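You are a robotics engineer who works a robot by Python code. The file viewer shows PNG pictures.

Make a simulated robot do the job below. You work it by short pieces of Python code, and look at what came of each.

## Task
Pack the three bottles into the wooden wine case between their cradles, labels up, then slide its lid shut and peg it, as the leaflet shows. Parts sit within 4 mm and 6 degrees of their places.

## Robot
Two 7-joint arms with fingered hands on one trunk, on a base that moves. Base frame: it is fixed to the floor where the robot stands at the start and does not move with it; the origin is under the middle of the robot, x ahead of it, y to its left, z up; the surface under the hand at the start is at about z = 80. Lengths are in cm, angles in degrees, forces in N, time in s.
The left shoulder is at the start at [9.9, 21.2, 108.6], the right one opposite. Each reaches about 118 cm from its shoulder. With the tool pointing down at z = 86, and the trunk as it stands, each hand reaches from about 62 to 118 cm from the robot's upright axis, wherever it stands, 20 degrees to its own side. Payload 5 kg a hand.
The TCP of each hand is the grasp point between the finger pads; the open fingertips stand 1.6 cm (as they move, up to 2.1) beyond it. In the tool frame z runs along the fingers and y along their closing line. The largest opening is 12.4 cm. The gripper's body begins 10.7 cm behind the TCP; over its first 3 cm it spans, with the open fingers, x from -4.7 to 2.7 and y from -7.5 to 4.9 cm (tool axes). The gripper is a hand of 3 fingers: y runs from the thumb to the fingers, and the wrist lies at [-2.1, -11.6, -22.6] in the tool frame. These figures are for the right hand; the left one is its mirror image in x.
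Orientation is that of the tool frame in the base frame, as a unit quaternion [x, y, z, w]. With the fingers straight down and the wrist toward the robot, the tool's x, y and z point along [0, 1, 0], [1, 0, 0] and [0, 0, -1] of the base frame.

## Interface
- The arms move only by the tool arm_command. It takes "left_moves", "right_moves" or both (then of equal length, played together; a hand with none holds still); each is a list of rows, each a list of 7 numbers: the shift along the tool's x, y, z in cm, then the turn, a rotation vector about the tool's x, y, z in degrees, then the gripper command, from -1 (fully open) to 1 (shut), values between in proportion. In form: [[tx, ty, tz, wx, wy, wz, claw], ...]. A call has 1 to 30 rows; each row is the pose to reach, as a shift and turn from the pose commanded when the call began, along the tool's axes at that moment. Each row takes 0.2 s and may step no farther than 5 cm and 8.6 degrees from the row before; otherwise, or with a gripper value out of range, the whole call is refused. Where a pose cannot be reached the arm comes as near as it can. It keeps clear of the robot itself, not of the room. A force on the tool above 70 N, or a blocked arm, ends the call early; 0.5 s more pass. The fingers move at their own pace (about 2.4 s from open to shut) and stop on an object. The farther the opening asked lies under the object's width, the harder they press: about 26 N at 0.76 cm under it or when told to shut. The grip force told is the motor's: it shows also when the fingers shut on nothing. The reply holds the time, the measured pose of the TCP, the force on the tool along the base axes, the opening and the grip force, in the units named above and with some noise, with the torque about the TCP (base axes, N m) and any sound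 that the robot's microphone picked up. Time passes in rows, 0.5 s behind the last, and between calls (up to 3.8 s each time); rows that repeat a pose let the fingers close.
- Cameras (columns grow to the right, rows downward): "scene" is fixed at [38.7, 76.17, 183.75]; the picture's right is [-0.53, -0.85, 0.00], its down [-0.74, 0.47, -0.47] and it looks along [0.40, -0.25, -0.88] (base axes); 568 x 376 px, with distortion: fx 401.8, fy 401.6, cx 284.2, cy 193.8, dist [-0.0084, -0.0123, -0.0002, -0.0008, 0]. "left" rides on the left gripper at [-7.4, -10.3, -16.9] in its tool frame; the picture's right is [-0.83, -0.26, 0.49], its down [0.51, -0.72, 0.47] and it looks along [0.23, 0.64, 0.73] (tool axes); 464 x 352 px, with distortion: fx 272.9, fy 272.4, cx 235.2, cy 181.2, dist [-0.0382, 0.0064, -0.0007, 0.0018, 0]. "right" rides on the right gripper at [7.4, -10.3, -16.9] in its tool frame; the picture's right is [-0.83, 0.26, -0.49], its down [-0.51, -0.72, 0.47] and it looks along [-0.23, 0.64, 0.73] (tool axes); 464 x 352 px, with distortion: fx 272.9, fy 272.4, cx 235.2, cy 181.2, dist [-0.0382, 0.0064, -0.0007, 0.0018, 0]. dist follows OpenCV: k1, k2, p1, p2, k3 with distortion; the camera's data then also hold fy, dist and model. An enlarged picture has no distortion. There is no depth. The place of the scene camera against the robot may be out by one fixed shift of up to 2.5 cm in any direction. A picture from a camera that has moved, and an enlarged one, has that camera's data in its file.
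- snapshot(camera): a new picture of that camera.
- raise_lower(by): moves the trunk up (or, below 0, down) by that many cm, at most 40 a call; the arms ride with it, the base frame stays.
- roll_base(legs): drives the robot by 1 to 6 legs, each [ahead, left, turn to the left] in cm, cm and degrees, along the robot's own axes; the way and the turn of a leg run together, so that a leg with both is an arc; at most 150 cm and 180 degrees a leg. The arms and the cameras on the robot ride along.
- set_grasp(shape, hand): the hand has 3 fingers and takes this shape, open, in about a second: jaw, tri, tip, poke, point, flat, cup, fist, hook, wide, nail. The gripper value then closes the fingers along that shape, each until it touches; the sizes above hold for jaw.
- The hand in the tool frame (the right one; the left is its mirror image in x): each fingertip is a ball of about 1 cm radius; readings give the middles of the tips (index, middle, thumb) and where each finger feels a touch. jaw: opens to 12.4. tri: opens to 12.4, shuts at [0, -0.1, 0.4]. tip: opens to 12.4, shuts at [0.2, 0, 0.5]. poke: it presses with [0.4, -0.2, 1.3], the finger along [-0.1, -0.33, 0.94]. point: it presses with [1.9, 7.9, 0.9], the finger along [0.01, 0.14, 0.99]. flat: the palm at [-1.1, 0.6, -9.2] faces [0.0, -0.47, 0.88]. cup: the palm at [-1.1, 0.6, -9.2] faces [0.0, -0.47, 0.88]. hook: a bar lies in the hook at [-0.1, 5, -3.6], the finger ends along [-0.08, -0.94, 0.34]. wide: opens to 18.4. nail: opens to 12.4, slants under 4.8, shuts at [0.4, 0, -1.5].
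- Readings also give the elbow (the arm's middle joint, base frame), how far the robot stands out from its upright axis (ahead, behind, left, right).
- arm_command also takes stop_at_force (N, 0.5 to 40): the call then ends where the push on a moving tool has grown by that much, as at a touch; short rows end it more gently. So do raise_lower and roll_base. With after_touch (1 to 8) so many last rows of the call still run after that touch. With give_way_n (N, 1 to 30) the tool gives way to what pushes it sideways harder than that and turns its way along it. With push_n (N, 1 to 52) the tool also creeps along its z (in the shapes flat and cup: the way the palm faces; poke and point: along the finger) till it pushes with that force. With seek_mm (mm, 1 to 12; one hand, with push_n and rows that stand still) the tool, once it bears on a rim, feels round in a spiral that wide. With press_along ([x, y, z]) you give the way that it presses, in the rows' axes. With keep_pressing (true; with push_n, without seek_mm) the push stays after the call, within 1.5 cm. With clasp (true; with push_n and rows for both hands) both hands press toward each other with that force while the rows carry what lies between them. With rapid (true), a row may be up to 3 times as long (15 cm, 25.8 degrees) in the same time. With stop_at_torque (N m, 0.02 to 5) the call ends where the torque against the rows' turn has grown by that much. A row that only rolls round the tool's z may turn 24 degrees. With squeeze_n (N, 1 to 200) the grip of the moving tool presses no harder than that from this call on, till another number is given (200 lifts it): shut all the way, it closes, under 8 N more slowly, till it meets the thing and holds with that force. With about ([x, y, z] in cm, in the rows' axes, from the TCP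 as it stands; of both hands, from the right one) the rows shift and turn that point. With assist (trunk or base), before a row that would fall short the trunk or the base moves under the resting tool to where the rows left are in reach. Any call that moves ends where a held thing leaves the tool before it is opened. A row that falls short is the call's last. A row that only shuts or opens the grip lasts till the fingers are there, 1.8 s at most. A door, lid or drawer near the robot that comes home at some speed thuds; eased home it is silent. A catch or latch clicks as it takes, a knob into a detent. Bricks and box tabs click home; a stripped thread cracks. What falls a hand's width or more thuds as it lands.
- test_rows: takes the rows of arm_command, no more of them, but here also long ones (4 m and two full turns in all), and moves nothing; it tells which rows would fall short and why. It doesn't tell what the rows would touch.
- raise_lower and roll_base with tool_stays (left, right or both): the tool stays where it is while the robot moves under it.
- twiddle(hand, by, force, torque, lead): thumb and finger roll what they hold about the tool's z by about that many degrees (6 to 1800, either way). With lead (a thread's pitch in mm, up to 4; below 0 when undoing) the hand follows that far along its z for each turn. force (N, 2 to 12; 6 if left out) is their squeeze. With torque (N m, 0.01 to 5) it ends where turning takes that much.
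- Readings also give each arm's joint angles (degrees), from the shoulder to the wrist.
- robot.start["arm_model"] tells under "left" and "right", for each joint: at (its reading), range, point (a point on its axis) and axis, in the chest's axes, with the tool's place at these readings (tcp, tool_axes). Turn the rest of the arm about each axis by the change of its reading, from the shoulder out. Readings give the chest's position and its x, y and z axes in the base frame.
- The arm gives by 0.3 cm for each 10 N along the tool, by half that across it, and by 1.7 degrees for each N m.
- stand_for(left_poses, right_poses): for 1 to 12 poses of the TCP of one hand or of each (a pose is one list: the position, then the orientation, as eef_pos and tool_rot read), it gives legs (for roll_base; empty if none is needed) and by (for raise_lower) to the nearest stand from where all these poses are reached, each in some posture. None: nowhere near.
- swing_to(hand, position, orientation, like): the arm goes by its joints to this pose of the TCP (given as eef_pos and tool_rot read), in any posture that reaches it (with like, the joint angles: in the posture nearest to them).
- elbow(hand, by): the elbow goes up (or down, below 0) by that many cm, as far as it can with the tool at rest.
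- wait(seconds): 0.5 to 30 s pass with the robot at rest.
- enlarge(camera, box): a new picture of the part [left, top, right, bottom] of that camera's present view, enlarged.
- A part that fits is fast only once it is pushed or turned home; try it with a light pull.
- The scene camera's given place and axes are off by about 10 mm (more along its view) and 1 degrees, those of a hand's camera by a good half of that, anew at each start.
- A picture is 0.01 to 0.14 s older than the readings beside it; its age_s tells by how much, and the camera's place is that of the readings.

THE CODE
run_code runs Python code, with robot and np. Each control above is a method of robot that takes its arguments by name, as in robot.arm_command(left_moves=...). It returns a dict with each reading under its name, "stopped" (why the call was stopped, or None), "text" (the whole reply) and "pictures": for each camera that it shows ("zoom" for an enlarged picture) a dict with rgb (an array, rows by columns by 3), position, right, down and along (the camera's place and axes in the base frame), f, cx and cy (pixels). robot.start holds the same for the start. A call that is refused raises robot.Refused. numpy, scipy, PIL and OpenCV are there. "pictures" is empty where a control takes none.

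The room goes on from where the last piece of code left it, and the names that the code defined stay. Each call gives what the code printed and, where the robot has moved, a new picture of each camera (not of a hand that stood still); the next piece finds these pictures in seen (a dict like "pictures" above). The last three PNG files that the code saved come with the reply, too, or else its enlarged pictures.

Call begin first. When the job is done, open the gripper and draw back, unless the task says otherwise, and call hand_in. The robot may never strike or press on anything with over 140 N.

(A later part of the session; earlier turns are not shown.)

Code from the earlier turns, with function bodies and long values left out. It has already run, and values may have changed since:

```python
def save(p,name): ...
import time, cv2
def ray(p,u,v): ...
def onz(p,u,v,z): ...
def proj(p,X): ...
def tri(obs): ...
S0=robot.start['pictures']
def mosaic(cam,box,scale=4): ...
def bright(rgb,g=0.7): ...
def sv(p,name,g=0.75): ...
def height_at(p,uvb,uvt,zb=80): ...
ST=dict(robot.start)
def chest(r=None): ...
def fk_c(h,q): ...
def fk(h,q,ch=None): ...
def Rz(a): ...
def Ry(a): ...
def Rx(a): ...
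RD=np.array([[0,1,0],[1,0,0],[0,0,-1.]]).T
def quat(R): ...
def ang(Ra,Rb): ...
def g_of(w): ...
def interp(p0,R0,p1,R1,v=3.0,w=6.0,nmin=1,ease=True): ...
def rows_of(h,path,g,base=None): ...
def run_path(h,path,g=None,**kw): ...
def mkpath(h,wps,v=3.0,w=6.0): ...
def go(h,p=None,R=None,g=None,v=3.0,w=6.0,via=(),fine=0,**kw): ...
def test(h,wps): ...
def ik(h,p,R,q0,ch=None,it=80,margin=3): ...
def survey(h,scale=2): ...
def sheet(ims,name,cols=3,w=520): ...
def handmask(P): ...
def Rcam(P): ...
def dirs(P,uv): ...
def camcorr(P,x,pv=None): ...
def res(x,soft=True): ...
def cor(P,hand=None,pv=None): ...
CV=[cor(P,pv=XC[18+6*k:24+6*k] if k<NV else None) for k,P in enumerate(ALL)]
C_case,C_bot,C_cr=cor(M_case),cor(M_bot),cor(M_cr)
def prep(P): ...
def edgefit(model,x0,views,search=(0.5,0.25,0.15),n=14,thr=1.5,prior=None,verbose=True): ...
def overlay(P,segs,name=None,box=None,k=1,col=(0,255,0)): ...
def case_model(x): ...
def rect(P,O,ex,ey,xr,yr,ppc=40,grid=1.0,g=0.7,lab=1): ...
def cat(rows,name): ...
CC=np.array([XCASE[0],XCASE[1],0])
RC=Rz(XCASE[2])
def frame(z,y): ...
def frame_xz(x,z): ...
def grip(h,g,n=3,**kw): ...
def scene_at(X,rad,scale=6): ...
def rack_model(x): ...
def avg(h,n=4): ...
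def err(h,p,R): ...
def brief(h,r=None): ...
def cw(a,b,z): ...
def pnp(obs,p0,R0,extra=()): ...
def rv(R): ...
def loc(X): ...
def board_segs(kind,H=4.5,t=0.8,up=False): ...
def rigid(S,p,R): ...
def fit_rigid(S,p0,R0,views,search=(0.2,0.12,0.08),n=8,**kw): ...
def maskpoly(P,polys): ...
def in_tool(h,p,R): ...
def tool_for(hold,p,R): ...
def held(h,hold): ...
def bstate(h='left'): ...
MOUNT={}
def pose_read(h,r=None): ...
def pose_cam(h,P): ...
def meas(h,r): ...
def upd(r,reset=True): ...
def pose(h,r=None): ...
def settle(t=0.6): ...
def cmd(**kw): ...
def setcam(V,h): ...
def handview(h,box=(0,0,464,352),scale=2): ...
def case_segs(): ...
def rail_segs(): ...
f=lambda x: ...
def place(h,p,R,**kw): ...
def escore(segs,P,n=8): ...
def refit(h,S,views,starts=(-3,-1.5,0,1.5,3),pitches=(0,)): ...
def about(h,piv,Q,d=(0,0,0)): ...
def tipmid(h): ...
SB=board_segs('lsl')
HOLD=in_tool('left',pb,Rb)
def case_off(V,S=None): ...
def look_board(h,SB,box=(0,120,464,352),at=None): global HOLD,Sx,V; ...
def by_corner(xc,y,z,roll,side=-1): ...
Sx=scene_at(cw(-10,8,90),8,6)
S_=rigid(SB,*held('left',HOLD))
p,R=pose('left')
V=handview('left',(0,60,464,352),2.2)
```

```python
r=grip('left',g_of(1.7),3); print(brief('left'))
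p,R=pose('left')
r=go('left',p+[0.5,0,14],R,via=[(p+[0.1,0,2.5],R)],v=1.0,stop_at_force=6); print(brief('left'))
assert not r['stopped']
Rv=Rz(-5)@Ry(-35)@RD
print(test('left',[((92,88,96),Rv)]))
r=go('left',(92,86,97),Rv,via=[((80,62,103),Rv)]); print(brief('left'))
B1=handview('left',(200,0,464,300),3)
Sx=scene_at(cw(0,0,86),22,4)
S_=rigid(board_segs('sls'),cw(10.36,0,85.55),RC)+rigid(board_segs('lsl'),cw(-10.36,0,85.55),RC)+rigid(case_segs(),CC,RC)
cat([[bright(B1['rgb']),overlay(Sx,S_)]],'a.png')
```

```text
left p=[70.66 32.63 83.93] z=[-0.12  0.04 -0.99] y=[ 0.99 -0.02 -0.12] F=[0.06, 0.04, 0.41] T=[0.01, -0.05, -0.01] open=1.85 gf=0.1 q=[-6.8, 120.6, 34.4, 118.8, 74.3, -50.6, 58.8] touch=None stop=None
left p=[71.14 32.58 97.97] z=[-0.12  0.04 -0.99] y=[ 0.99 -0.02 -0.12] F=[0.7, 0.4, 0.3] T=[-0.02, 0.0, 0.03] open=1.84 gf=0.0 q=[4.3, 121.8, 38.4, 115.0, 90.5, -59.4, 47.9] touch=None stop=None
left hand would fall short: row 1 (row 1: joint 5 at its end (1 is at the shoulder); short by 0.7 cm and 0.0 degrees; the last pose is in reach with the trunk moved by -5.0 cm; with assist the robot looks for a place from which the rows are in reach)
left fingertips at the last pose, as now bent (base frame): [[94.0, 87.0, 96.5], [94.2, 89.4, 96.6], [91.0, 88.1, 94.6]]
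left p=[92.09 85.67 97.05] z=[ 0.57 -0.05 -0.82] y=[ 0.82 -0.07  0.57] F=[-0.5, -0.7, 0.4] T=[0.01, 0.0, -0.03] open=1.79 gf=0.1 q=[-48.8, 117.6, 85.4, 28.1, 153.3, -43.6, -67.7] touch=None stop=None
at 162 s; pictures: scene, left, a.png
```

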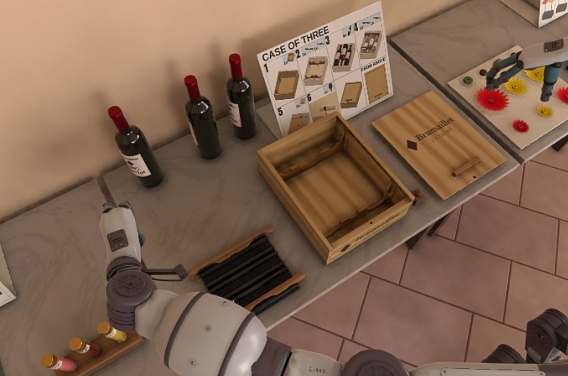

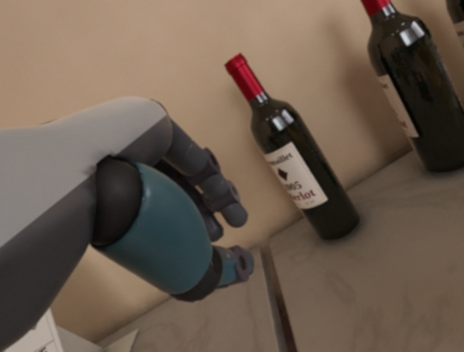

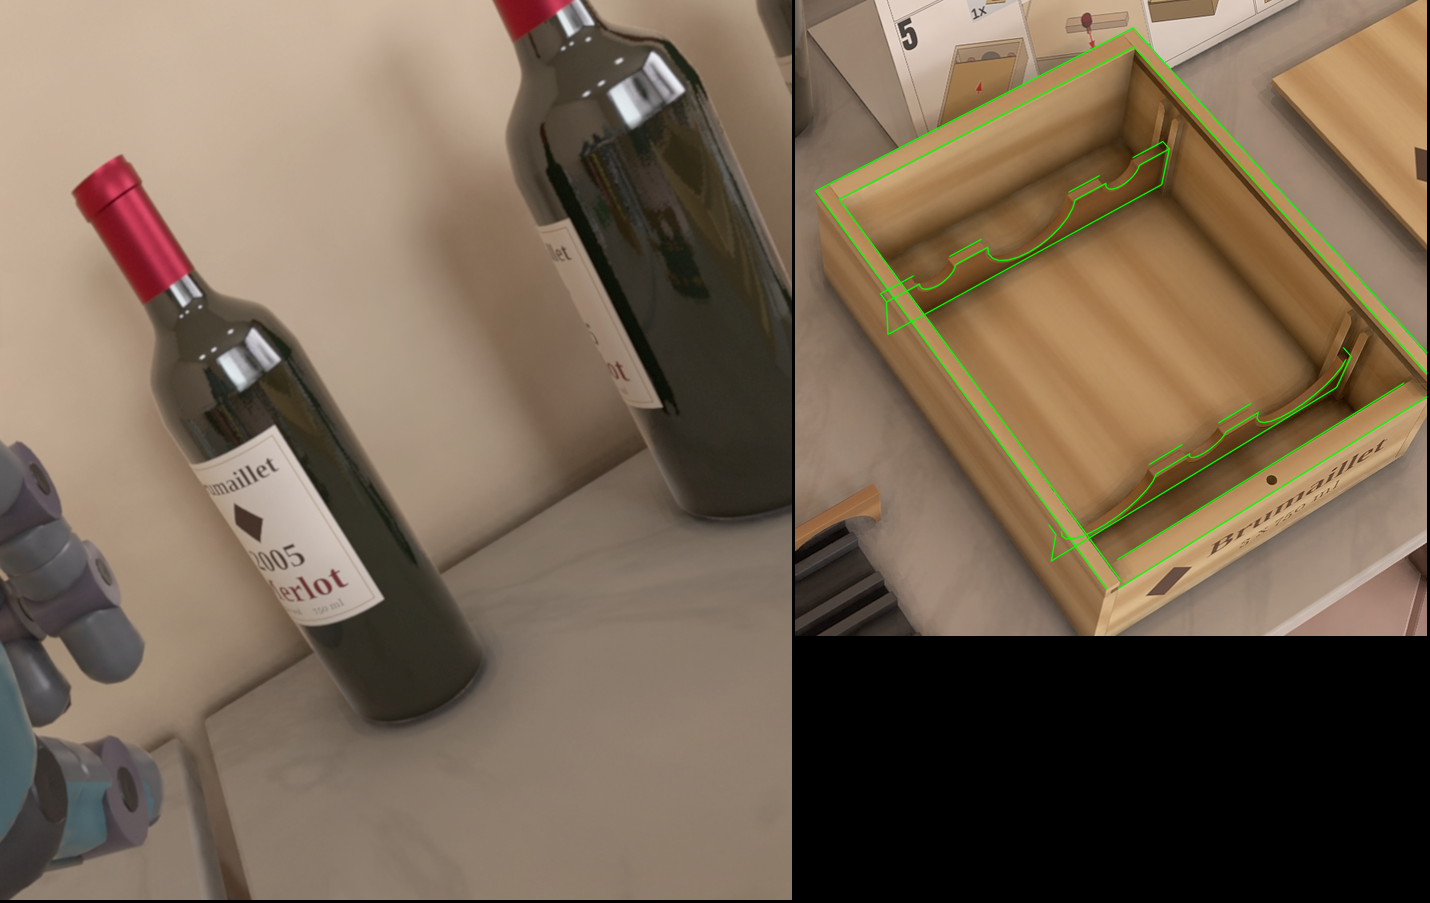

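```python
def redblobs(P):
    im=P['rgb'].astype(int); m=((im[...,0]>1.9*im[...,1]+15)).astype(np.uint8)
    n,l,st,c=cv2.connectedComponentsWithStats(m); return [(st[i,4],c[i]) for i in range(1,n) if st[i,4]>300]
bviews=[B1,dict(C_bot,mask=False),CV[15],CV[11],CV[8],CV[9],CV[7],CV[2]]
B0=[np.array([113.0,77.0]),np.array([112.6,57.8]),np.array([113.3,45.0])]
def sil(c,R,prof,P):
    """silhouette segments of a turned shape: c base centre, R[:,2] axis, prof [(h,r)]"""
    S=[]; cam=R.T@(P['position']-c); rho=np.hypot(*cam[:2]); a0=np.arctan2(cam[1],cam[0])
    for (h0,r0),(h1,r1) in zip(prof[:-1],prof[1:]):
        k=(r1-r0)/(h1-h0); ca=np.clip((r0+k*(cam[2]-h0))/rho,-1,1); da=np.arccos(ca)
        for sg in(1,-1):
            u=np.array([np.cos(a0+sg*da),np.sin(a0+sg*da),0]); S.append((c+R@(u*r0+[0,0,h0]),c+R@(u*r1+[0,0,h1])))
    return S
def bmodel(x):
    S=[]
    for i in range(3):
        c=np.array([x[2*i],x[2*i+1],80.25])
        for P in bviews:
            for pr in([(1.5,x[6]),(5,x[6])],[(15,x[6]),(18.5,x[6])],[(25,x[7]),(28,x[7])]):
                S+=[(a,b,(lambda Q,P=P:Q is P)) for a,b in sil(c,np.eye(3),pr,P)]
    return S
XB=edgefit(bmodel,np.r_[np.concatenate(B0),3.72,1.45],bviews,search=(0.9,0.5,0.25,0.15),n=8,thr=4)
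ims=[]
for P,i in((B1,0),(B1,1),(CV[15],1),(CV[11],0),(C_bot,0),(C_bot,1),(C_bot,2)):
    c=np.r_[XB[2*i:2*i+2],80.25]; d=c-P['position']; d[2]=0; d/=np.linalg.norm(d)
    ims.append(rect(P,c,(d[1],-d[0],0),(0,0,1),(-4.5,4.5),(32,-2),24,lab=1))
cat([ims],'a.png')
```

```text
n 642 med 0.5 x [113.    76.72 112.66  57.68 113.58  45.02   3.54   1.39]
at 162 s; pictures: a.png
```

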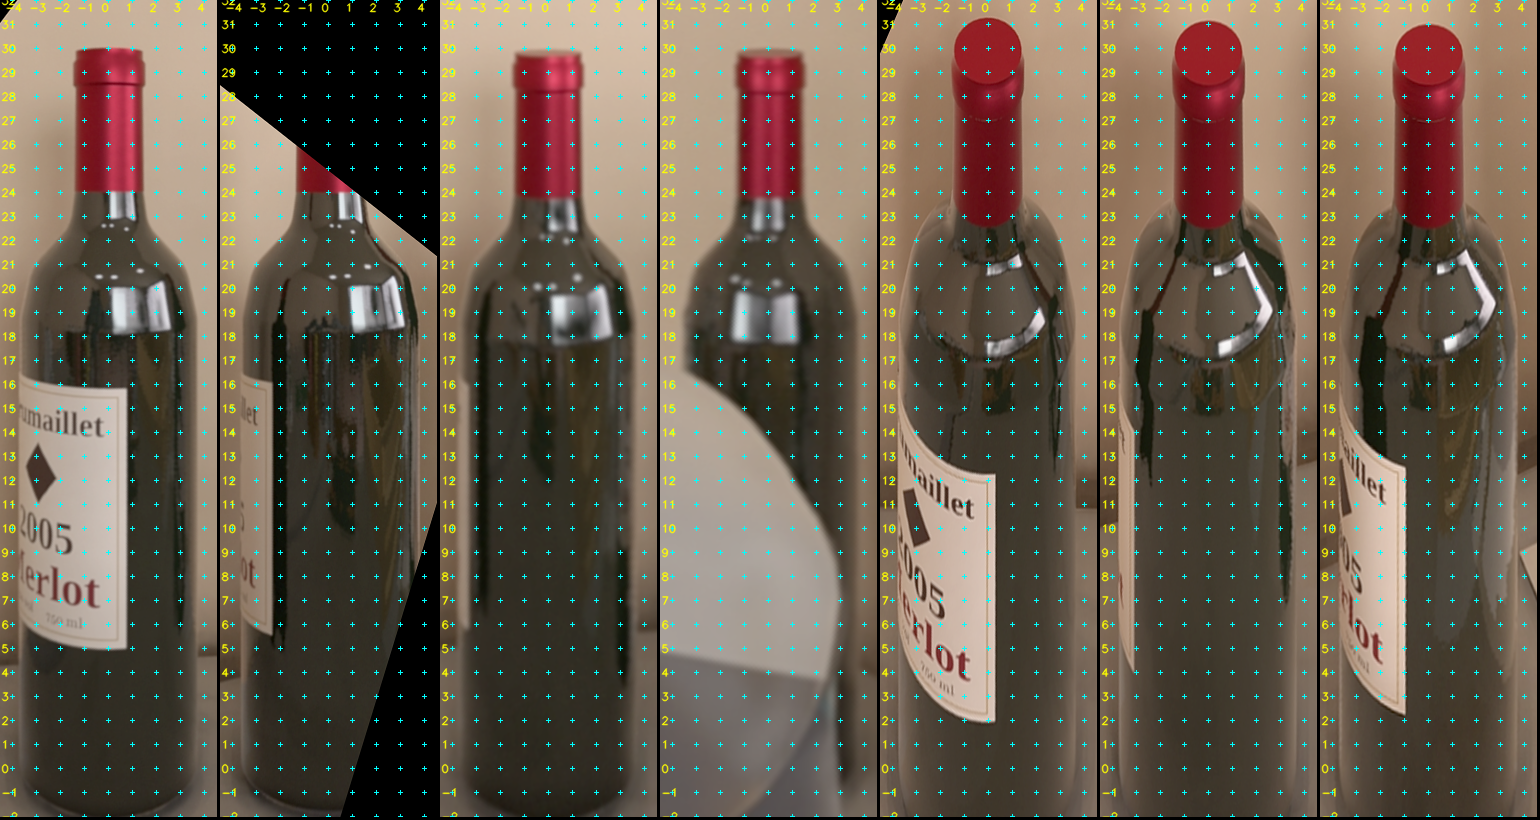

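```python
RB=3.68
def unwrap(P,c,R,a0,a1,h0=4,h1=18,ppd=3,ppc=16):
    a=np.linspace(a0,a1,int(abs(a1-a0)*ppd)+1); h=np.linspace(h1,h0,int(abs(h1-h0)*ppc)+1); A,H=np.meshgrid(np.radians(a),h)
    N=np.stack([np.cos(A),np.sin(A),0*A],-1)@R.T; X=c+RB*N+H[...,None]*R[:,2]
    uv=proj(P,X.reshape(-1,3)).reshape(*A.shape,2).astype(np.float32); im=cv2.remap(bright(P['rgb']),uv[...,0],uv[...,1],cv2.INTER_CUBIC)
    im[((P['position']-X)*N).sum(-1)<0]=0
    for v in range(int(np.ceil(min(a0,a1)/10))*10,int(max(a0,a1))+1,10):
        u=int((v-a0)/(a1-a0)*(len(a)-1)); cv2.line(im,(u,14),(u,im.shape[0]),(0,255,255),1) if False else [cv2.circle(im,(u,y),1,(0,200,255),-1) for y in range(16,im.shape[0],ppc)]
        if v%20==0: cv2.putText(im,str(v),(u-10,11),0,0.38,(255,255,0),1,cv2.LINE_AA)
    return im
BP=[np.r_[XB[2*i:2*i+2],80.25] for i in range(3)]
cat([[unwrap(P,BP[i],np.eye(3),50,210) for P,i in((B1,0),(C_bot,0),(CV[13],0))],[unwrap(P,BP[i],np.eye(3),50,210) for P,i in((B1,1),(C_bot,1),(CV[15],1))],[unwrap(P,BP[i],np.eye(3),50,210) for P,i in((CV[15],2),(C_bot,2),(CV[8],2))]],'a.png')
print('table corner',tri([(B1,207,716),(C_bot,44,786)]),'back edge',onz(C_bot,400,612,80.25),onz(C_bot,1000,325,80.25),'leaflet foot',onz(C_bot,962,395,80.4),onz(C_bot,1044,500,80.4))
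print('leaflet top-left',tri([(C_bot,970,56),(CV[2],(682-400)*928/400,20*928/400)]))
```

```text
table corner (array([121.21,  88.71,  80.52]), [2.166283803152443, 3.0054178172198003]) back edge [121.8   69.79  80.25] [122.15  33.91  80.25] leaflet foot [118.82  38.23  80.4 ] [110.34  38.13  80.4 ]
leaflet top-left (array([115.02,  37.98, 106.47]), [1.0203619636330887, 0.5054293693673728])
at 162 s; pictures: a.png
```

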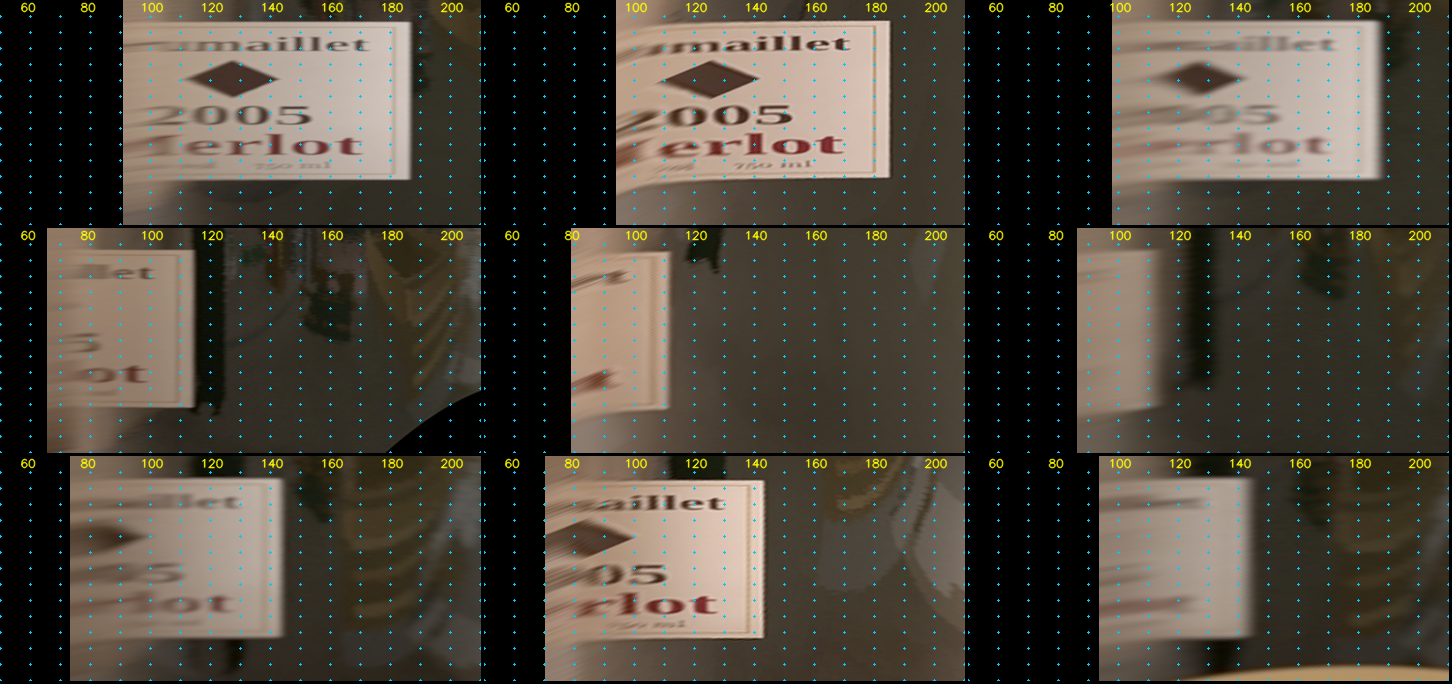

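```python
LAM=[126.5,53.5,83.5]
BOXES={'table':((58,-120,70),(122,200,80.25)),'case':((63.9,22,80),(98.1,48.7,91.25)),'rack':((62,55.4,80),(80,80,85.3)),'leaflet':((107,0,80),(120,38.2,106.6)),'wall':((122.5,-200,0),(140,300,250)),'smallb':((58,90,80),(75,115,93))}
def arm_pts(h,q=None,ch=None):
    q=ST[h+'_joint angles'] if q is None else q
    p,R,pts,axs=fk(h,q,ch); out=[]
    for t in np.linspace(0,1,6): out.append(('upper',pts[2]+(pts[3]-pts[2])*t,7.5))
    for t in np.linspace(0,1,4): out.append(('elbow',pts[3]+(pts[4]-pts[3])*t,7.5))
    for t,r in zip((0,.25,.5,.7,1),(6,7,8,7,6)): out.append(('fore',pts[4]+(pts[5]-pts[4])*t,r))
    out.append(('wrist',pts[6],5)); out.append(('cam',p+R@MOUNT[h][0],3))
    return out
def clear(h,q=None,ch=None,extra={}):
    res={}
    for n,(lo,hi) in {**BOXES,**extra}.items():
        d,w=min((np.linalg.norm(np.maximum(0,np.maximum(np.array(lo)-p,p-np.array(hi))))-r,w) for w,p,r in arm_pts(h,q,ch))
        if d<10: res[n]=(round(float(d),1),w)
    return res
print(clear('left'),ST['left_elbow'])
r=go('left',(62,58,106),Ry(-15)@RD,via=[((86,80,106),None)]); print(brief('left'),clear('left'),ST['left_elbow'])
TAU=42; ZC=1.0; HC=11.8
def R_side(phi,hand): # natural grasp of an upright bottle
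    return frame_xz((0,0,-1) if hand=='left' else (0,0,1),(np.cos(np.radians(phi)),np.sin(np.radians(phi)),0))
s_,c_=np.sin(np.radians(TAU)),np.cos(np.radians(TAU))
R_ro=RC@frame((0,-s_,-c_),(0,c_,-s_)); R_lo=RC@frame((0,s_,-c_),(0,-c_,-s_))
p_ro=cw(-15+HC,-8,85.45)-R_ro[:,2]*ZC; p_lo=cw(-15+HC,8,85.45)-R_lo[:,2]*ZC
PZ=lambda p,R: list(map(float,p))+quat(R)
top=[PZ(b+[0,0,27],RD) for b in BP]
print('top',robot.stand_for(left_poses=top)['text'])
print('ro',robot.stand_for(left_poses=[PZ(p_ro,R_ro),PZ(p_ro+[0,0,14],R_ro)])['text'])
print('lo',robot.stand_for(right_poses=[PZ(p_lo,R_lo),PZ(p_lo+[0,0,14],R_lo)])['text'])
print(ST['stands out'],ST['chest position'])
```

```text
{'smallb': (9.3, 'wrist')} [35.66, 61.88, 107.51]
left p=[ 62.04  58.14 105.58] z=[ 0.27  0.   -0.96] y=[0.96 0.   0.27] F=[-0.4, -0.3, 1.2] T=[-0.03, -0.01, 0.03] open=1.79 gf=0.1 q=[-12.8, 79.7, 78.2, 116.0, 81.0, -67.7, 17.3] touch=None stop=None {} [6.91, 68.88, 103.36]
top legs: [[30.0, 22.5, 0.0]]
by: 0.0
ro legs: []
by: 0.0
lo legs: [[15.0, 7.5, 0.0]]
by: 0.0
[81.1, 29.9, 76.2, 68.8] [8.73, 0.02, 108.14]
at 166 s; pictures: scene, left
```

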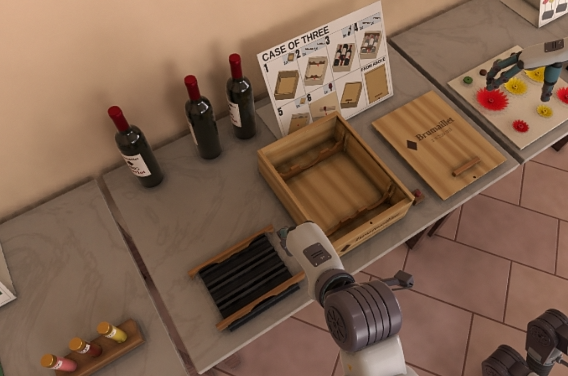

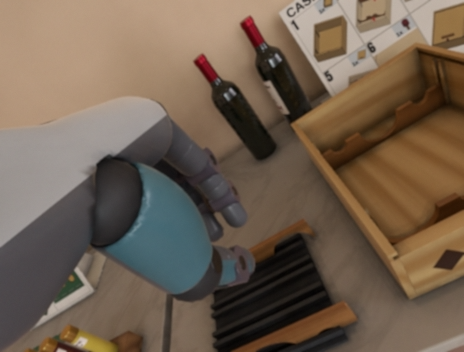

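```python
r=go('right',(58,-25,104),Rz(20)@Ry(-15)@RD); print(brief('right'),ST['right_elbow'])
r=upd(robot.raise_lower(by=10)); print(r['stopped'],ST['chest position'],ST['chest axes'],ST['trunk travel left (down, up)'],ST['stands out'])
def drive_to(x,y,th=0,**kw):
    bx,by,bh=ST['robot x, y, heading']; d=Rz(-bh)@[x-bx,y-by,0]
    t0=ST['time_s']; r=upd(robot.roll_base(legs=[[float(d[0]),float(d[1]),float(th-bh)]],**kw)); print('drive',r['stopped'],ST['robot x, y, heading'],'dt',ST['time_s']-t0); return r
drive_to(0,34); drive_to(15,34)
print(ST['left_eef_pos'],ST['right_eef_pos'],ST['stands out'],ST['chest position'])
```

```text
right p=[ 58.07 -25.2  103.93] z=[ 0.25  0.09 -0.97] y=[0.91 0.33 0.26] F=[-0.1, 0.5, -0.5] T=[0.0, -0.02, -0.01] open=12.36 gf=0.0 q=[141.9, 83.3, -79.3, 140.6, 77.1, -64.5, 43.8] touch=None stop=None [18.55, -68.33, 110.51]
None [6.97, 0.05, 117.35] [[0.8454, -0.0001, -0.5341], [0.0, 1.0, -0.0001], [0.5341, 0.0001, 0.8454]] [-35.8, 20.5] [68.1, 28.3, 76.4, 75.9]
drive None [0.45, 34.24, -0.3] dt 3.4000000000000057
drive None [15.22, 33.83, -0.2] dt 2.0
[77.28, 91.8, 115.76] [73.03, 8.58, 114.1] [67.9, 28.4, 76.4, 76.0] [21.73, 33.74, 117.34]
at 176 s; pictures: scene, right, left
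```

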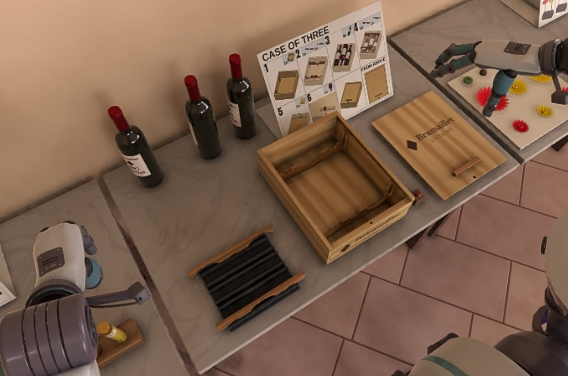

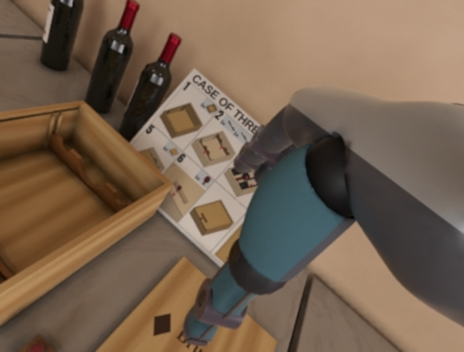

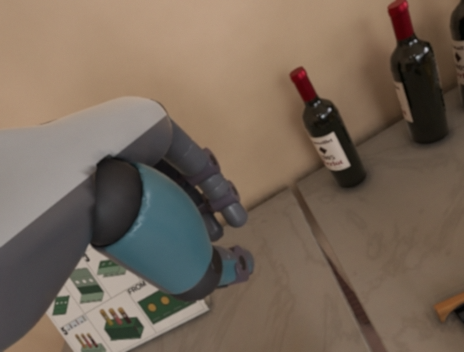

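```python
V=handview('right',(0,0,464,352),2); dx=case_off(V)
PROF=[(0.4,RB),(6,RB),(12,RB),(18.7,RB),(20.3,3.3),(22.2,1.95),(23.3,1.45),(28.3,1.4),(29.9,1.5)]
V2=handview('left',(230,0,464,230),3)
cat([[overlay(V,rigid(case_segs(),CC,RC),box=(0,0,600,600)),overlay(V2,sum([sil(b,np.eye(3),PROF,V2) for b in BP],[]))]],'a.png')
b=BP[1]+[0,0,26.8]
for y0,y1 in((-60,63),(-75,48)):
    print(test('left',[(b+[-12,0,9],Rz(y0)@RD),(b+[0,0,8],Rz(y0)@RD),(b,Rz(y0)@RD),(b+[-1,2,1],Rz((y0+y1)/2)@RD),(b+[-2.7,3.3,0],Rz(y1)@RD),(b+[-2.7,3.3,7],Rz(y1)@RD)]))
```

```text
n 184 med 0.25 x [-0.01 -0.07 -0.07]
every row is in reach
left fingertips at the last pose, as now bent (base frame): [[111.6, 62.2, 113.5], [109.4, 63.3, 113.6], [109.2, 59.3, 113.7]]
every row is in reach
left fingertips at the last pose, as now bent (base frame): [[111.8, 61.8, 113.5], [110.0, 63.4, 113.6], [108.8, 59.6, 113.7]]
at 176 s; pictures: scene, a.png
```

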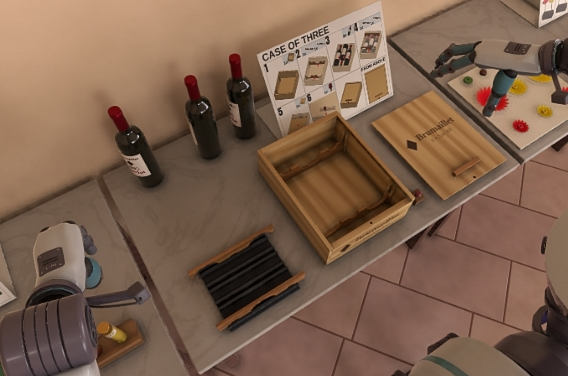

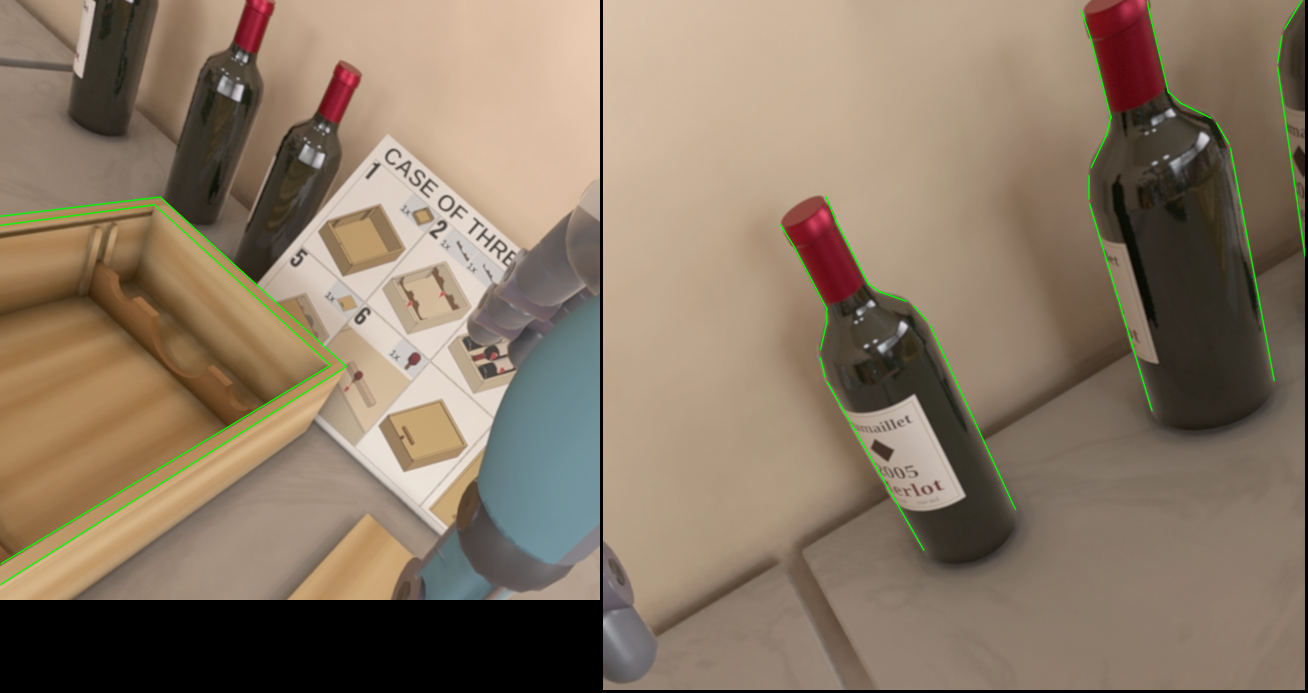

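```python
NK=np.array([0.3,0.15,0.0])
def neck_pose(b,yaw,h=27.3): R=Rz(yaw)@RD; return b+[0,0,h]-R@NK,R
pn,Rn=neck_pose(BP[1],-62)
r=go('left',pn+[0,0,6.5],Rn,g=g_of(5.2),via=[(pn+[-14,8,8],Rn)],v=2.5); print(brief('left'),clear('left'))
r=go('left',pn+[0,0,4.8],Rn,v=1); print(err('left',pn+[0,0,4.8],Rn))
V=handview('left',(130,120,400,352),2.5)
overlay(V,sil(BP[1],np.eye(3),PROF,V),'a.png');
```

```text
left p=[112.44  57.6  113.91] z=[-0. -0. -1.] y=[ 0.47 -0.88  0.  ] F=[0.1, -0.4, 0.5] T=[0.04, -0.01, -0.02] open=5.09 gf=0.1 q=[119.4, 21.3, -35.8, 41.0, 73.9, -95.9, -46.8] touch=None stop=None {'wall': (7.1, 'wrist')}
dp=[-0.02 -0.01  0.07] dr=[-0.1  -0.01 -0.06]
at 183 s; pictures: scene, left, a.png
```

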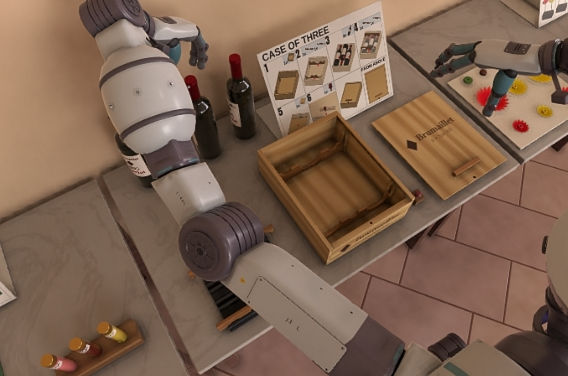

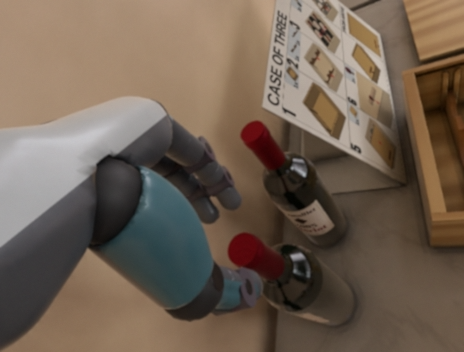

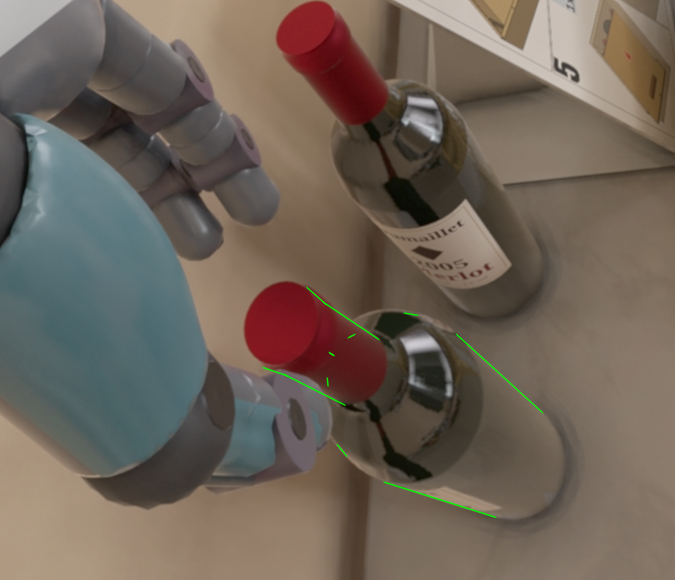

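```python
r=go('left',pn,Rn,v=0.8,stop_at_force=4); print(err('left',pn,Rn)); assert not r['stopped']
r=grip('left',g_of(3.2),2)
r=grip('left',1.0,4,squeeze_n=200); print(brief('left'),ST['left_fingertips'])
p,R=pose('left')
r=go('left',p+[0,0,1.4],R,v=0.3); r=settle(1.0); print(brief('left'),ST['left_fingertips']); print(pose_read('left')[0]-p)
V=handview('left',(130,120,400,352),2.5)
overlay(V,sil(BP[1]+pose('left')[0]-p,np.eye(3),PROF,V),'a.png');
```

```text
dp=[ 0.02  0.1  -0.02] dr=[-0.09 -0.03 -0.  ]
left p=[112.32  57.83 107.52] z=[ 0. -0. -1.] y=[ 0.47 -0.88  0.  ] F=[0.11, -1.02, 0.22] T=[-0.04, -0.04, 0.02] open=1.81 gf=25.6 q=[113.4, 23.9, -36.6, 47.1, 75.3, -92.7, -46.0] touch=[[-0.54, 1.32, 0.5], [1.1, 1.36, 0.57], [0.11, -1.19, 0.32]] stop=None [[-1.03, 1.79, 0.48], [1.45, 1.98, 0.46], [0.07, -2.04, 0.29]]
left p=[112.22  57.75 108.95] z=[ 0.  0. -1.] y=[ 0.47 -0.88 -0.  ] F=[-0.02, 0.35, -12.0] T=[-0.05, 0.02, 0.02] open=1.62 gf=25.5 q=[114.7, 23.6, -36.6, 46.7, 75.0, -93.7, -45.7] touch=[[-0.36, 1.22, 0.55], [1.1, 1.41, 0.47], [0.14, -1.19, 0.3]] stop=None [[-0.78, 1.87, 0.52], [1.58, 2.03, 0.5], [0.07, -2.04, 0.29]]
[-0.12 -0.12  1.3 ]
at 193 s; pictures: scene, left, a.png
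```

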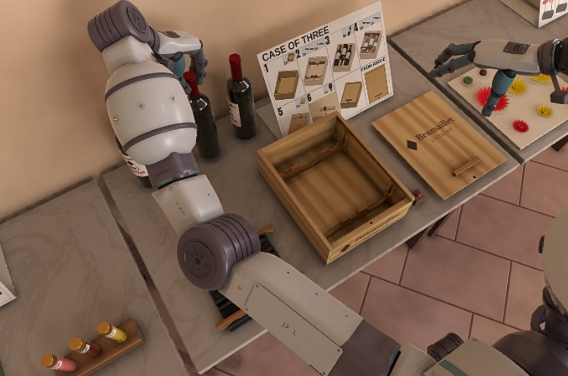

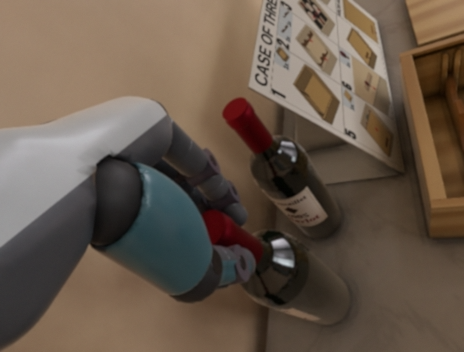

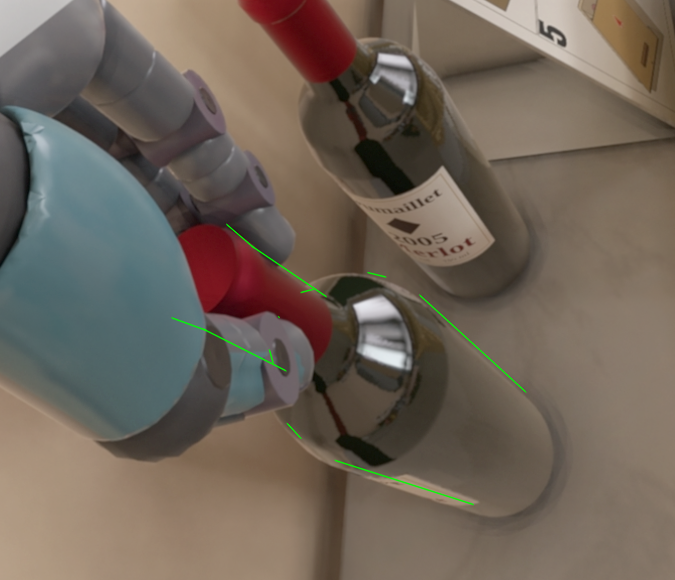

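```python
S1=np.array([110.,61.,80.25])
p1,R1=neck_pose(S1,61)
pm,Rm=neck_pose((S1+BP[1])/2,0)
r=go('left',p1+[0,0,1.4],R1,v=1,w=4); print(brief('left'),clear('left'))
assert not r['stopped'] and ST['left_force'][2]<-9
r=settle(1.0)
r=go('left',p1+[0,0,-0.2],R1,v=0.15,stop_at_force=9); print(brief('left'))
r=settle(0.8); print(brief('left'))
```

```text
left p=[110.3   60.7  108.93] z=[-0.  0. -1.] y=[ 0.48  0.88 -0.  ] F=[-0.3, 0.0, -10.8] T=[-0.02, -0.07, 0.0] open=1.58 gf=26.3 q=[114.3, 24.3, -53.4, 67.2, 27.1, -115.3, 77.7] touch=[[-0.53, 1.2, 0.49], [1.21, 1.42, 0.5], [0.1, -1.34, 0.5]] stop=None {'wall': (7.6, 'cam')}
left p=[110.17  60.75 107.57] z=[ 0. -0. -1.] y=[ 0.49  0.87 -0.  ] F=[0.0, -1.2, -7.4] T=[-0.05, -0.01, 0.01] open=1.58 gf=25.8 q=[112.9, 24.8, -53.0, 68.4, 26.9, -114.5, 78.0] touch=[[-0.43, 1.23, 0.5], [1.26, 1.36, 0.58], [0.17, -1.25, 0.39]] stop=None
left p=[110.17  60.75 107.57] z=[ 0. -0. -1.] y=[ 0.49  0.87 -0.  ] F=[-0.05, -1.06, -5.09] T=[-0.04, 0.02, 0.01] open=1.58 gf=26.0 q=[112.9, 24.8, -53.0, 68.3, 26.9, -114.5, 78.0] touch=[[-0.43, 1.22, 0.44], [1.24, 1.33, 0.45], [0.21, -1.35, 0.41]] stop=None
at 206 s; pictures: scene, left
```

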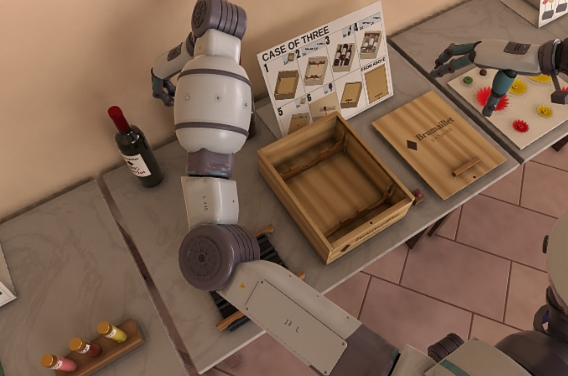

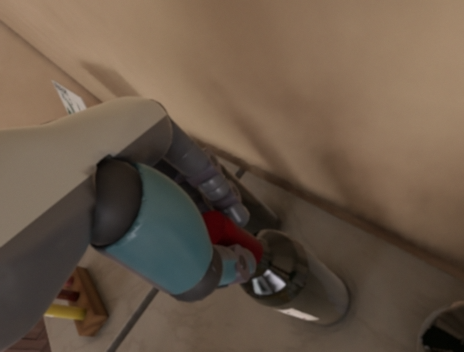

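```python
def nudge(h,d,n=2,**kw):
    p,R=pose(h); return run_path(h,[(p+np.array(d,float)*(i+1)/n,R) for i in range(n)]+[(p+d,R)]*2,**kw)
r=nudge('left',[0,0.05,-0.17]); print(brief('left'))
r=grip('left',g_of(5.2),5); print(brief('left'))
p,R=pose('left')
r=go('left',p+[0,0,6],R,v=0.8,stop_at_force=4); assert not r['stopped']
Rv=Rz(10)@Ry(-35)@RD
r=go('left',(92,72,106),Rv,via=[(p+[-10,4,7],Rz(30)@Ry(-10)@RD)],v=2.5); print(brief('left'),clear('left'))
V=handview('left',(200,0,464,330),2.5); Sx=scene_at(S1+[0,0,15],20,4)
cat([[overlay(V,sil(S1,np.eye(3),PROF,V)),overlay(Sx,sil(S1,np.eye(3),PROF,Sx))]],'a.png')
```

```text
left p=[110.15  60.76 107.57] z=[ 0. -0. -1.] y=[ 0.49  0.87 -0.  ] F=[0.55, -1.13, -2.98] T=[0.01, -0.02, 0.04] open=1.58 gf=25.9 q=[112.8, 24.8, -52.9, 68.6, 26.9, -114.6, 78.1] touch=[[-0.49, 1.16, 0.49], [1.2, 1.38, 0.53], [0.22, -1.28, 0.36]] stop=None
left p=[110.19  60.76 107.63] z=[ 0. -0. -1.] y=[ 0.49  0.87 -0.  ] F=[0.05, -0.14, -1.33] T=[0.01, 0.0, 0.01] open=4.9 gf=0.0 q=[112.8, 24.6, -52.9, 68.2, 26.7, -114.4, 77.9] touch=None stop=None
left p=[ 92.    71.96 105.83] z=[ 0.56  0.1  -0.82] y=[0.81 0.14 0.57] F=[0.1, 0.1, 1.1] T=[0.03, 0.0, 0.01] open=4.89 gf=0.0 q=[88.6, 74.4, -51.2, 125.9, 22.4, -64.3, 68.9] touch=None stop=None {}
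at 217 s; pictures: scene, left, a.png
```

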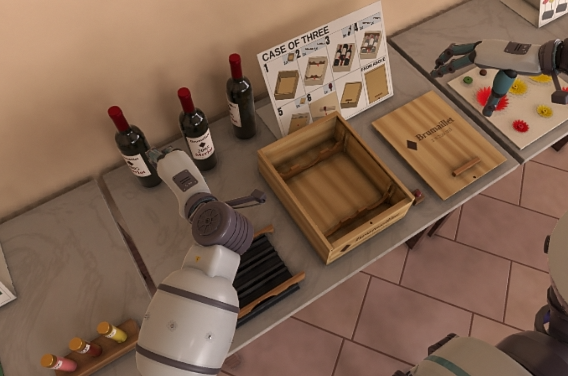

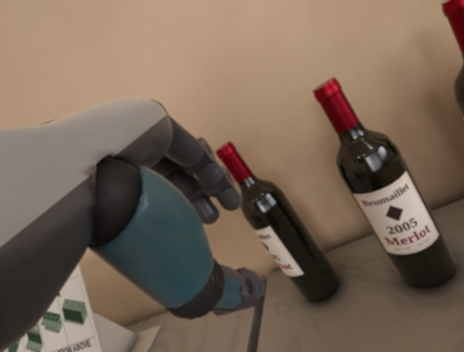

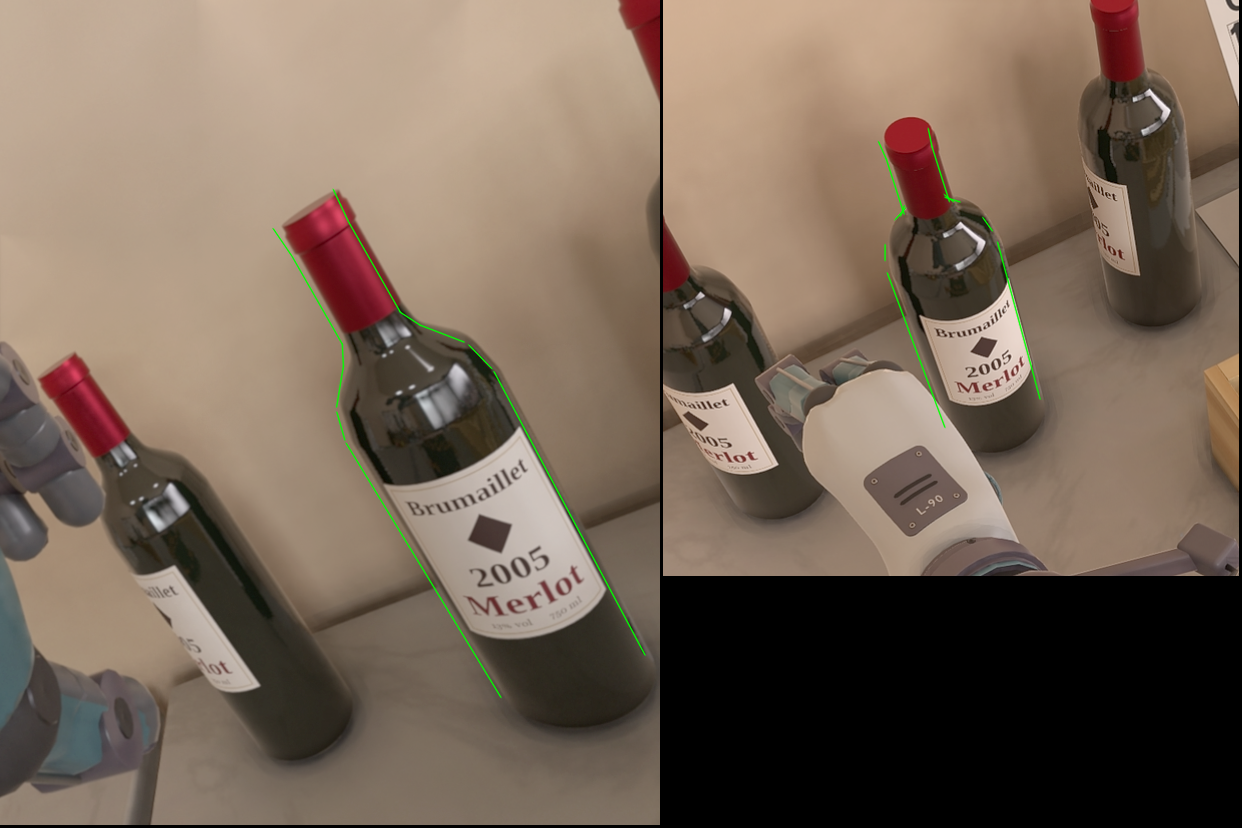

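```python
LB=dict(h0=6.5,h1=16.5,half=60.,hd=12.95,dh=1.15,da=15.5)
def bottle_segs(c,R,views,L=None,rb=None,body=True):
    L=L or LB; rb=rb or RB; S=[]
    pt=lambda a,h: c+R@np.array([rb*np.cos(np.radians(a)),rb*np.sin(np.radians(a)),h])
    def vis(a,h):
        n=R@np.array([np.cos(np.radians(a)),np.sin(np.radians(a)),0]); X=pt(a,h)
        return lambda P:(P['position']-X)@n/np.linalg.norm(P['position']-X)>0.25
    aa=np.linspace(-L['half'],L['half'],13)
    for h in(L['h0'],L['h1']): S+=[(pt(a,h),pt(b,h),vis((a+b)/2,h)) for a,b in zip(aa[:-1],aa[1:])]
    hh=np.linspace(L['h0'],L['h1'],5)
    for a in(-L['half'],L['half']): S+=[(pt(a,h),pt(a,k),vis(a,h)) for h,k in zip(hh[:-1],hh[1:])]
    D=[(0,L['hd']+L['dh']),(L['da'],L['hd']),(0,L['hd']-L['dh']),(-L['da'],L['hd'])]
    S+=[(pt(*D[i]),pt(*D[(i+1)%4]),vis(0,L['hd'])) for i in range(4)]
    for P in views:
        prs=[[(24.3,1.4),(26,1.4),(28.2,1.4)],[(28.6,1.5),(29.7,1.5)]]+([[(1,rb),(3.5,rb),(6,rb)],[(16.7,rb),(18.6,rb)]] if body else [])
        for pr in prs: S+=[(a,b,(lambda Q,P=P:Q is P)) for a,b in sil(c,R,pr,P)]
    return S
def showsegs(P,S): return [s for s in S if len(s)<3 or s[2](P)]
vs=[V,Sx]; maskpoly(Sx,[[(130,370),(240,350),(330,470),(360,576),(130,576)]])
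def f(x): return bottle_segs(np.r_[x[:2],80.25],Rz(x[2]),vs,dict(h0=x[3],h1=x[4],half=x[5],hd=x[6],dh=x[7],da=x[8]),x[9])
x=edgefit(f,[110.15,60.6,176,6.5,16.5,60,12.95,1.15,15.5,3.68],vs,search=(0.4,0.2,0.1),n=6,thr=4,prior=[1,1,10,1,1,10,1,1,10,.1])
cat([[overlay(P,showsegs(P,f(x))) for P in vs]],'a.png'); XL=x
```

```text
n 503 med 0.2 x [109.87  60.75 176.75   6.62  16.53  59.89  12.92   1.18  15.58   3.69]
at 217 s; pictures: a.png
```

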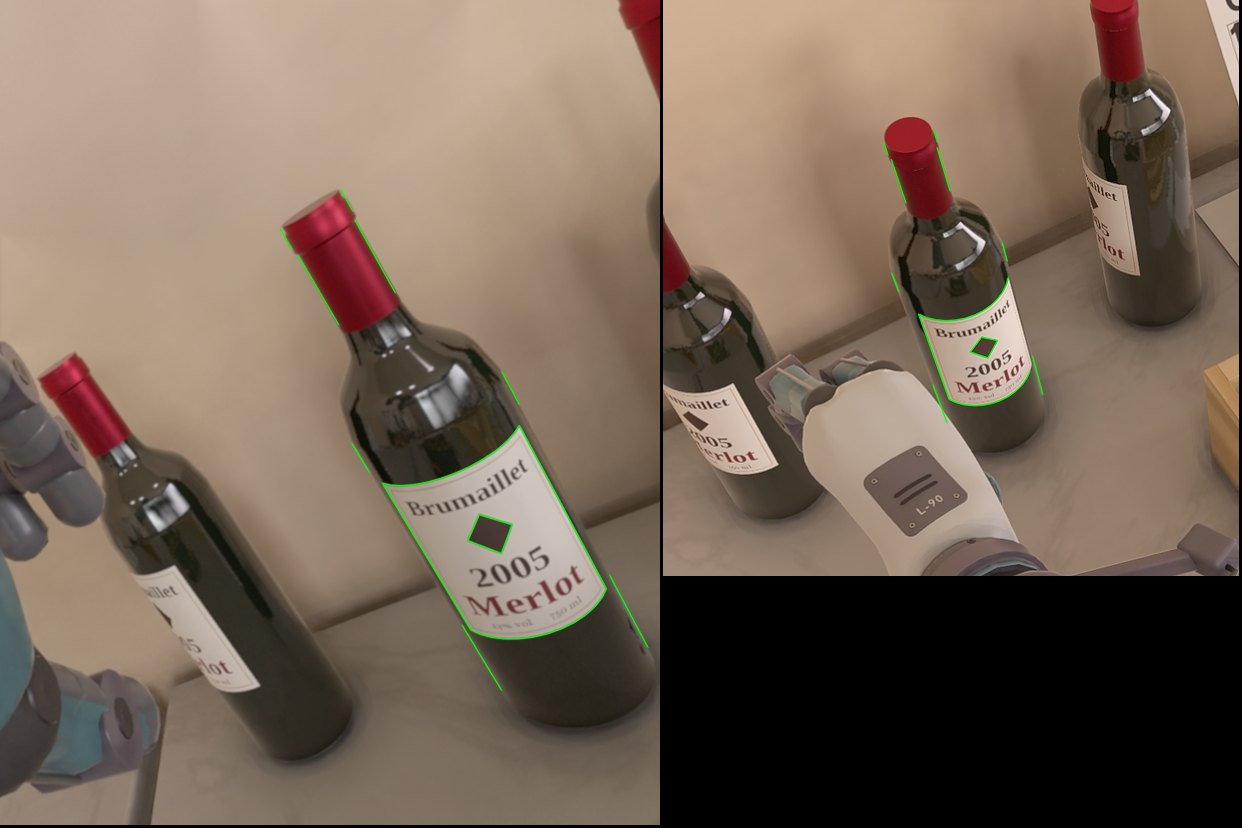

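```python
LB=dict(h0=6.6,h1=16.53,half=60.,hd=12.92,dh=1.18,da=15.6); RB=3.69
def side_grasp(b,lam,hand,tau,beta=12,hc=11.8,back=0.6):
    phi=lam-180-tau if hand=='left' else lam-180+tau
    R=R_side(phi,hand)@Ry(beta if hand=='left' else -beta); d=np.array([np.cos(np.radians(phi)),np.sin(np.radians(phi)),0])
    return b+[0,0,hc]-d*back-R@[0,0,0.4],R,d
bb=np.r_[XL[:2],80.25]; lam=XL[2]
pg,Rg,dd=side_grasp(bb,lam,'left',42); print(pg,Rg[:,2],'wrist',pg+Rg@[2.1,-11.6,-22.6])
print(test('left',[(pg-9*dd+[0,0,8],Rg),(pg-9*dd,Rg),(pg,Rg),(pg+[0,0,12],Rg)]))
r=go('left',pg-10*dd+[0,0,9],Rg,g=g_of(10.5),v=2.5); print(brief('left'),clear('left'),ST['left_elbow'])
```

```text
[109.17  61.45  92.13] [ 0.69 -0.69 -0.21] wrist [85.06 69.29 94.78]
every row is in reach
left fingertips at the last pose, as now bent (base frame): [[112.2, 63.6, 104.7], [111.8, 63.9, 102.4], [106.8, 58.6, 103.9]]
left p=[102.09  68.55 101.11] z=[ 0.69 -0.7  -0.21] y=[0.71 0.7  0.  ] F=[1.5, -0.2, 0.2] T=[0.0, 0.03, 0.01] open=10.57 gf=0.2 q=[65.0, 63.0, -34.2, 108.1, 15.7, -30.0, 136.1] touch=None stop=None {'rack': (8.8, 'fore'), 'smallb': (0.8, 'fore')} [39.06, 96.73, 98.5]
at 221 s; pictures: scene, left
```

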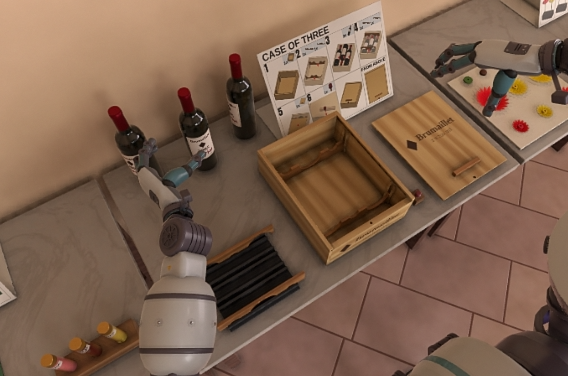

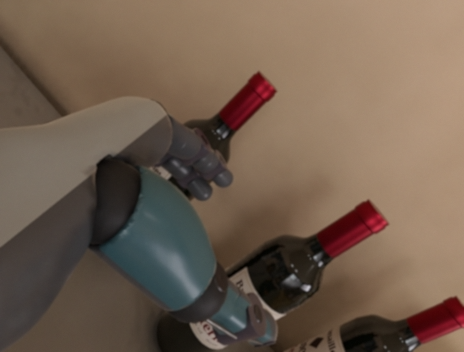

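```python
sc=cor(S0['scene'],'scene')
for uv in[(104,329),(75,346),(47,362)]: print('cap',onz(sc,*uv,90))
for uv in[(131,320),(145,338),(70,372)]: print('tray',onz(sc,*uv,82))
r=upd(robot.elbow(hand='left',by=22)); print(r['stopped'],ST['left_elbow'],ST['left_joint angles'],clear('left'),ST['chest position']); print(fk('left',ST['left_joint angles'])[2])
```

```text
cap [ 75.3  100.87  90.  ]
cap [ 75.19 107.48  90.  ]
cap [ 75.16 113.64  90.  ]
tray [76.97 96.77 82.  ]
tray [71.29 95.5  82.  ]
tray [ 73.34 113.05  82.  ]
None [40.39, 99.31, 110.41] [100.2, 72.2, -79.6, 108.3, -4.1, -28.4, 171.4] {'smallb': (5.4, 'fore')} [21.9, 33.79, 117.38]
[[ 23.61  46.58 116.32]
 [ 23.62  54.96 116.32]
 [ 27.71  68.62 114.67]
 [ 40.6   99.41 110.19]
 [ 53.92  94.05 107.65]
 [ 77.92  76.47 103.51]
 [ 83.29  75.77 102.59]]
at 223 s; pictures: scene
```

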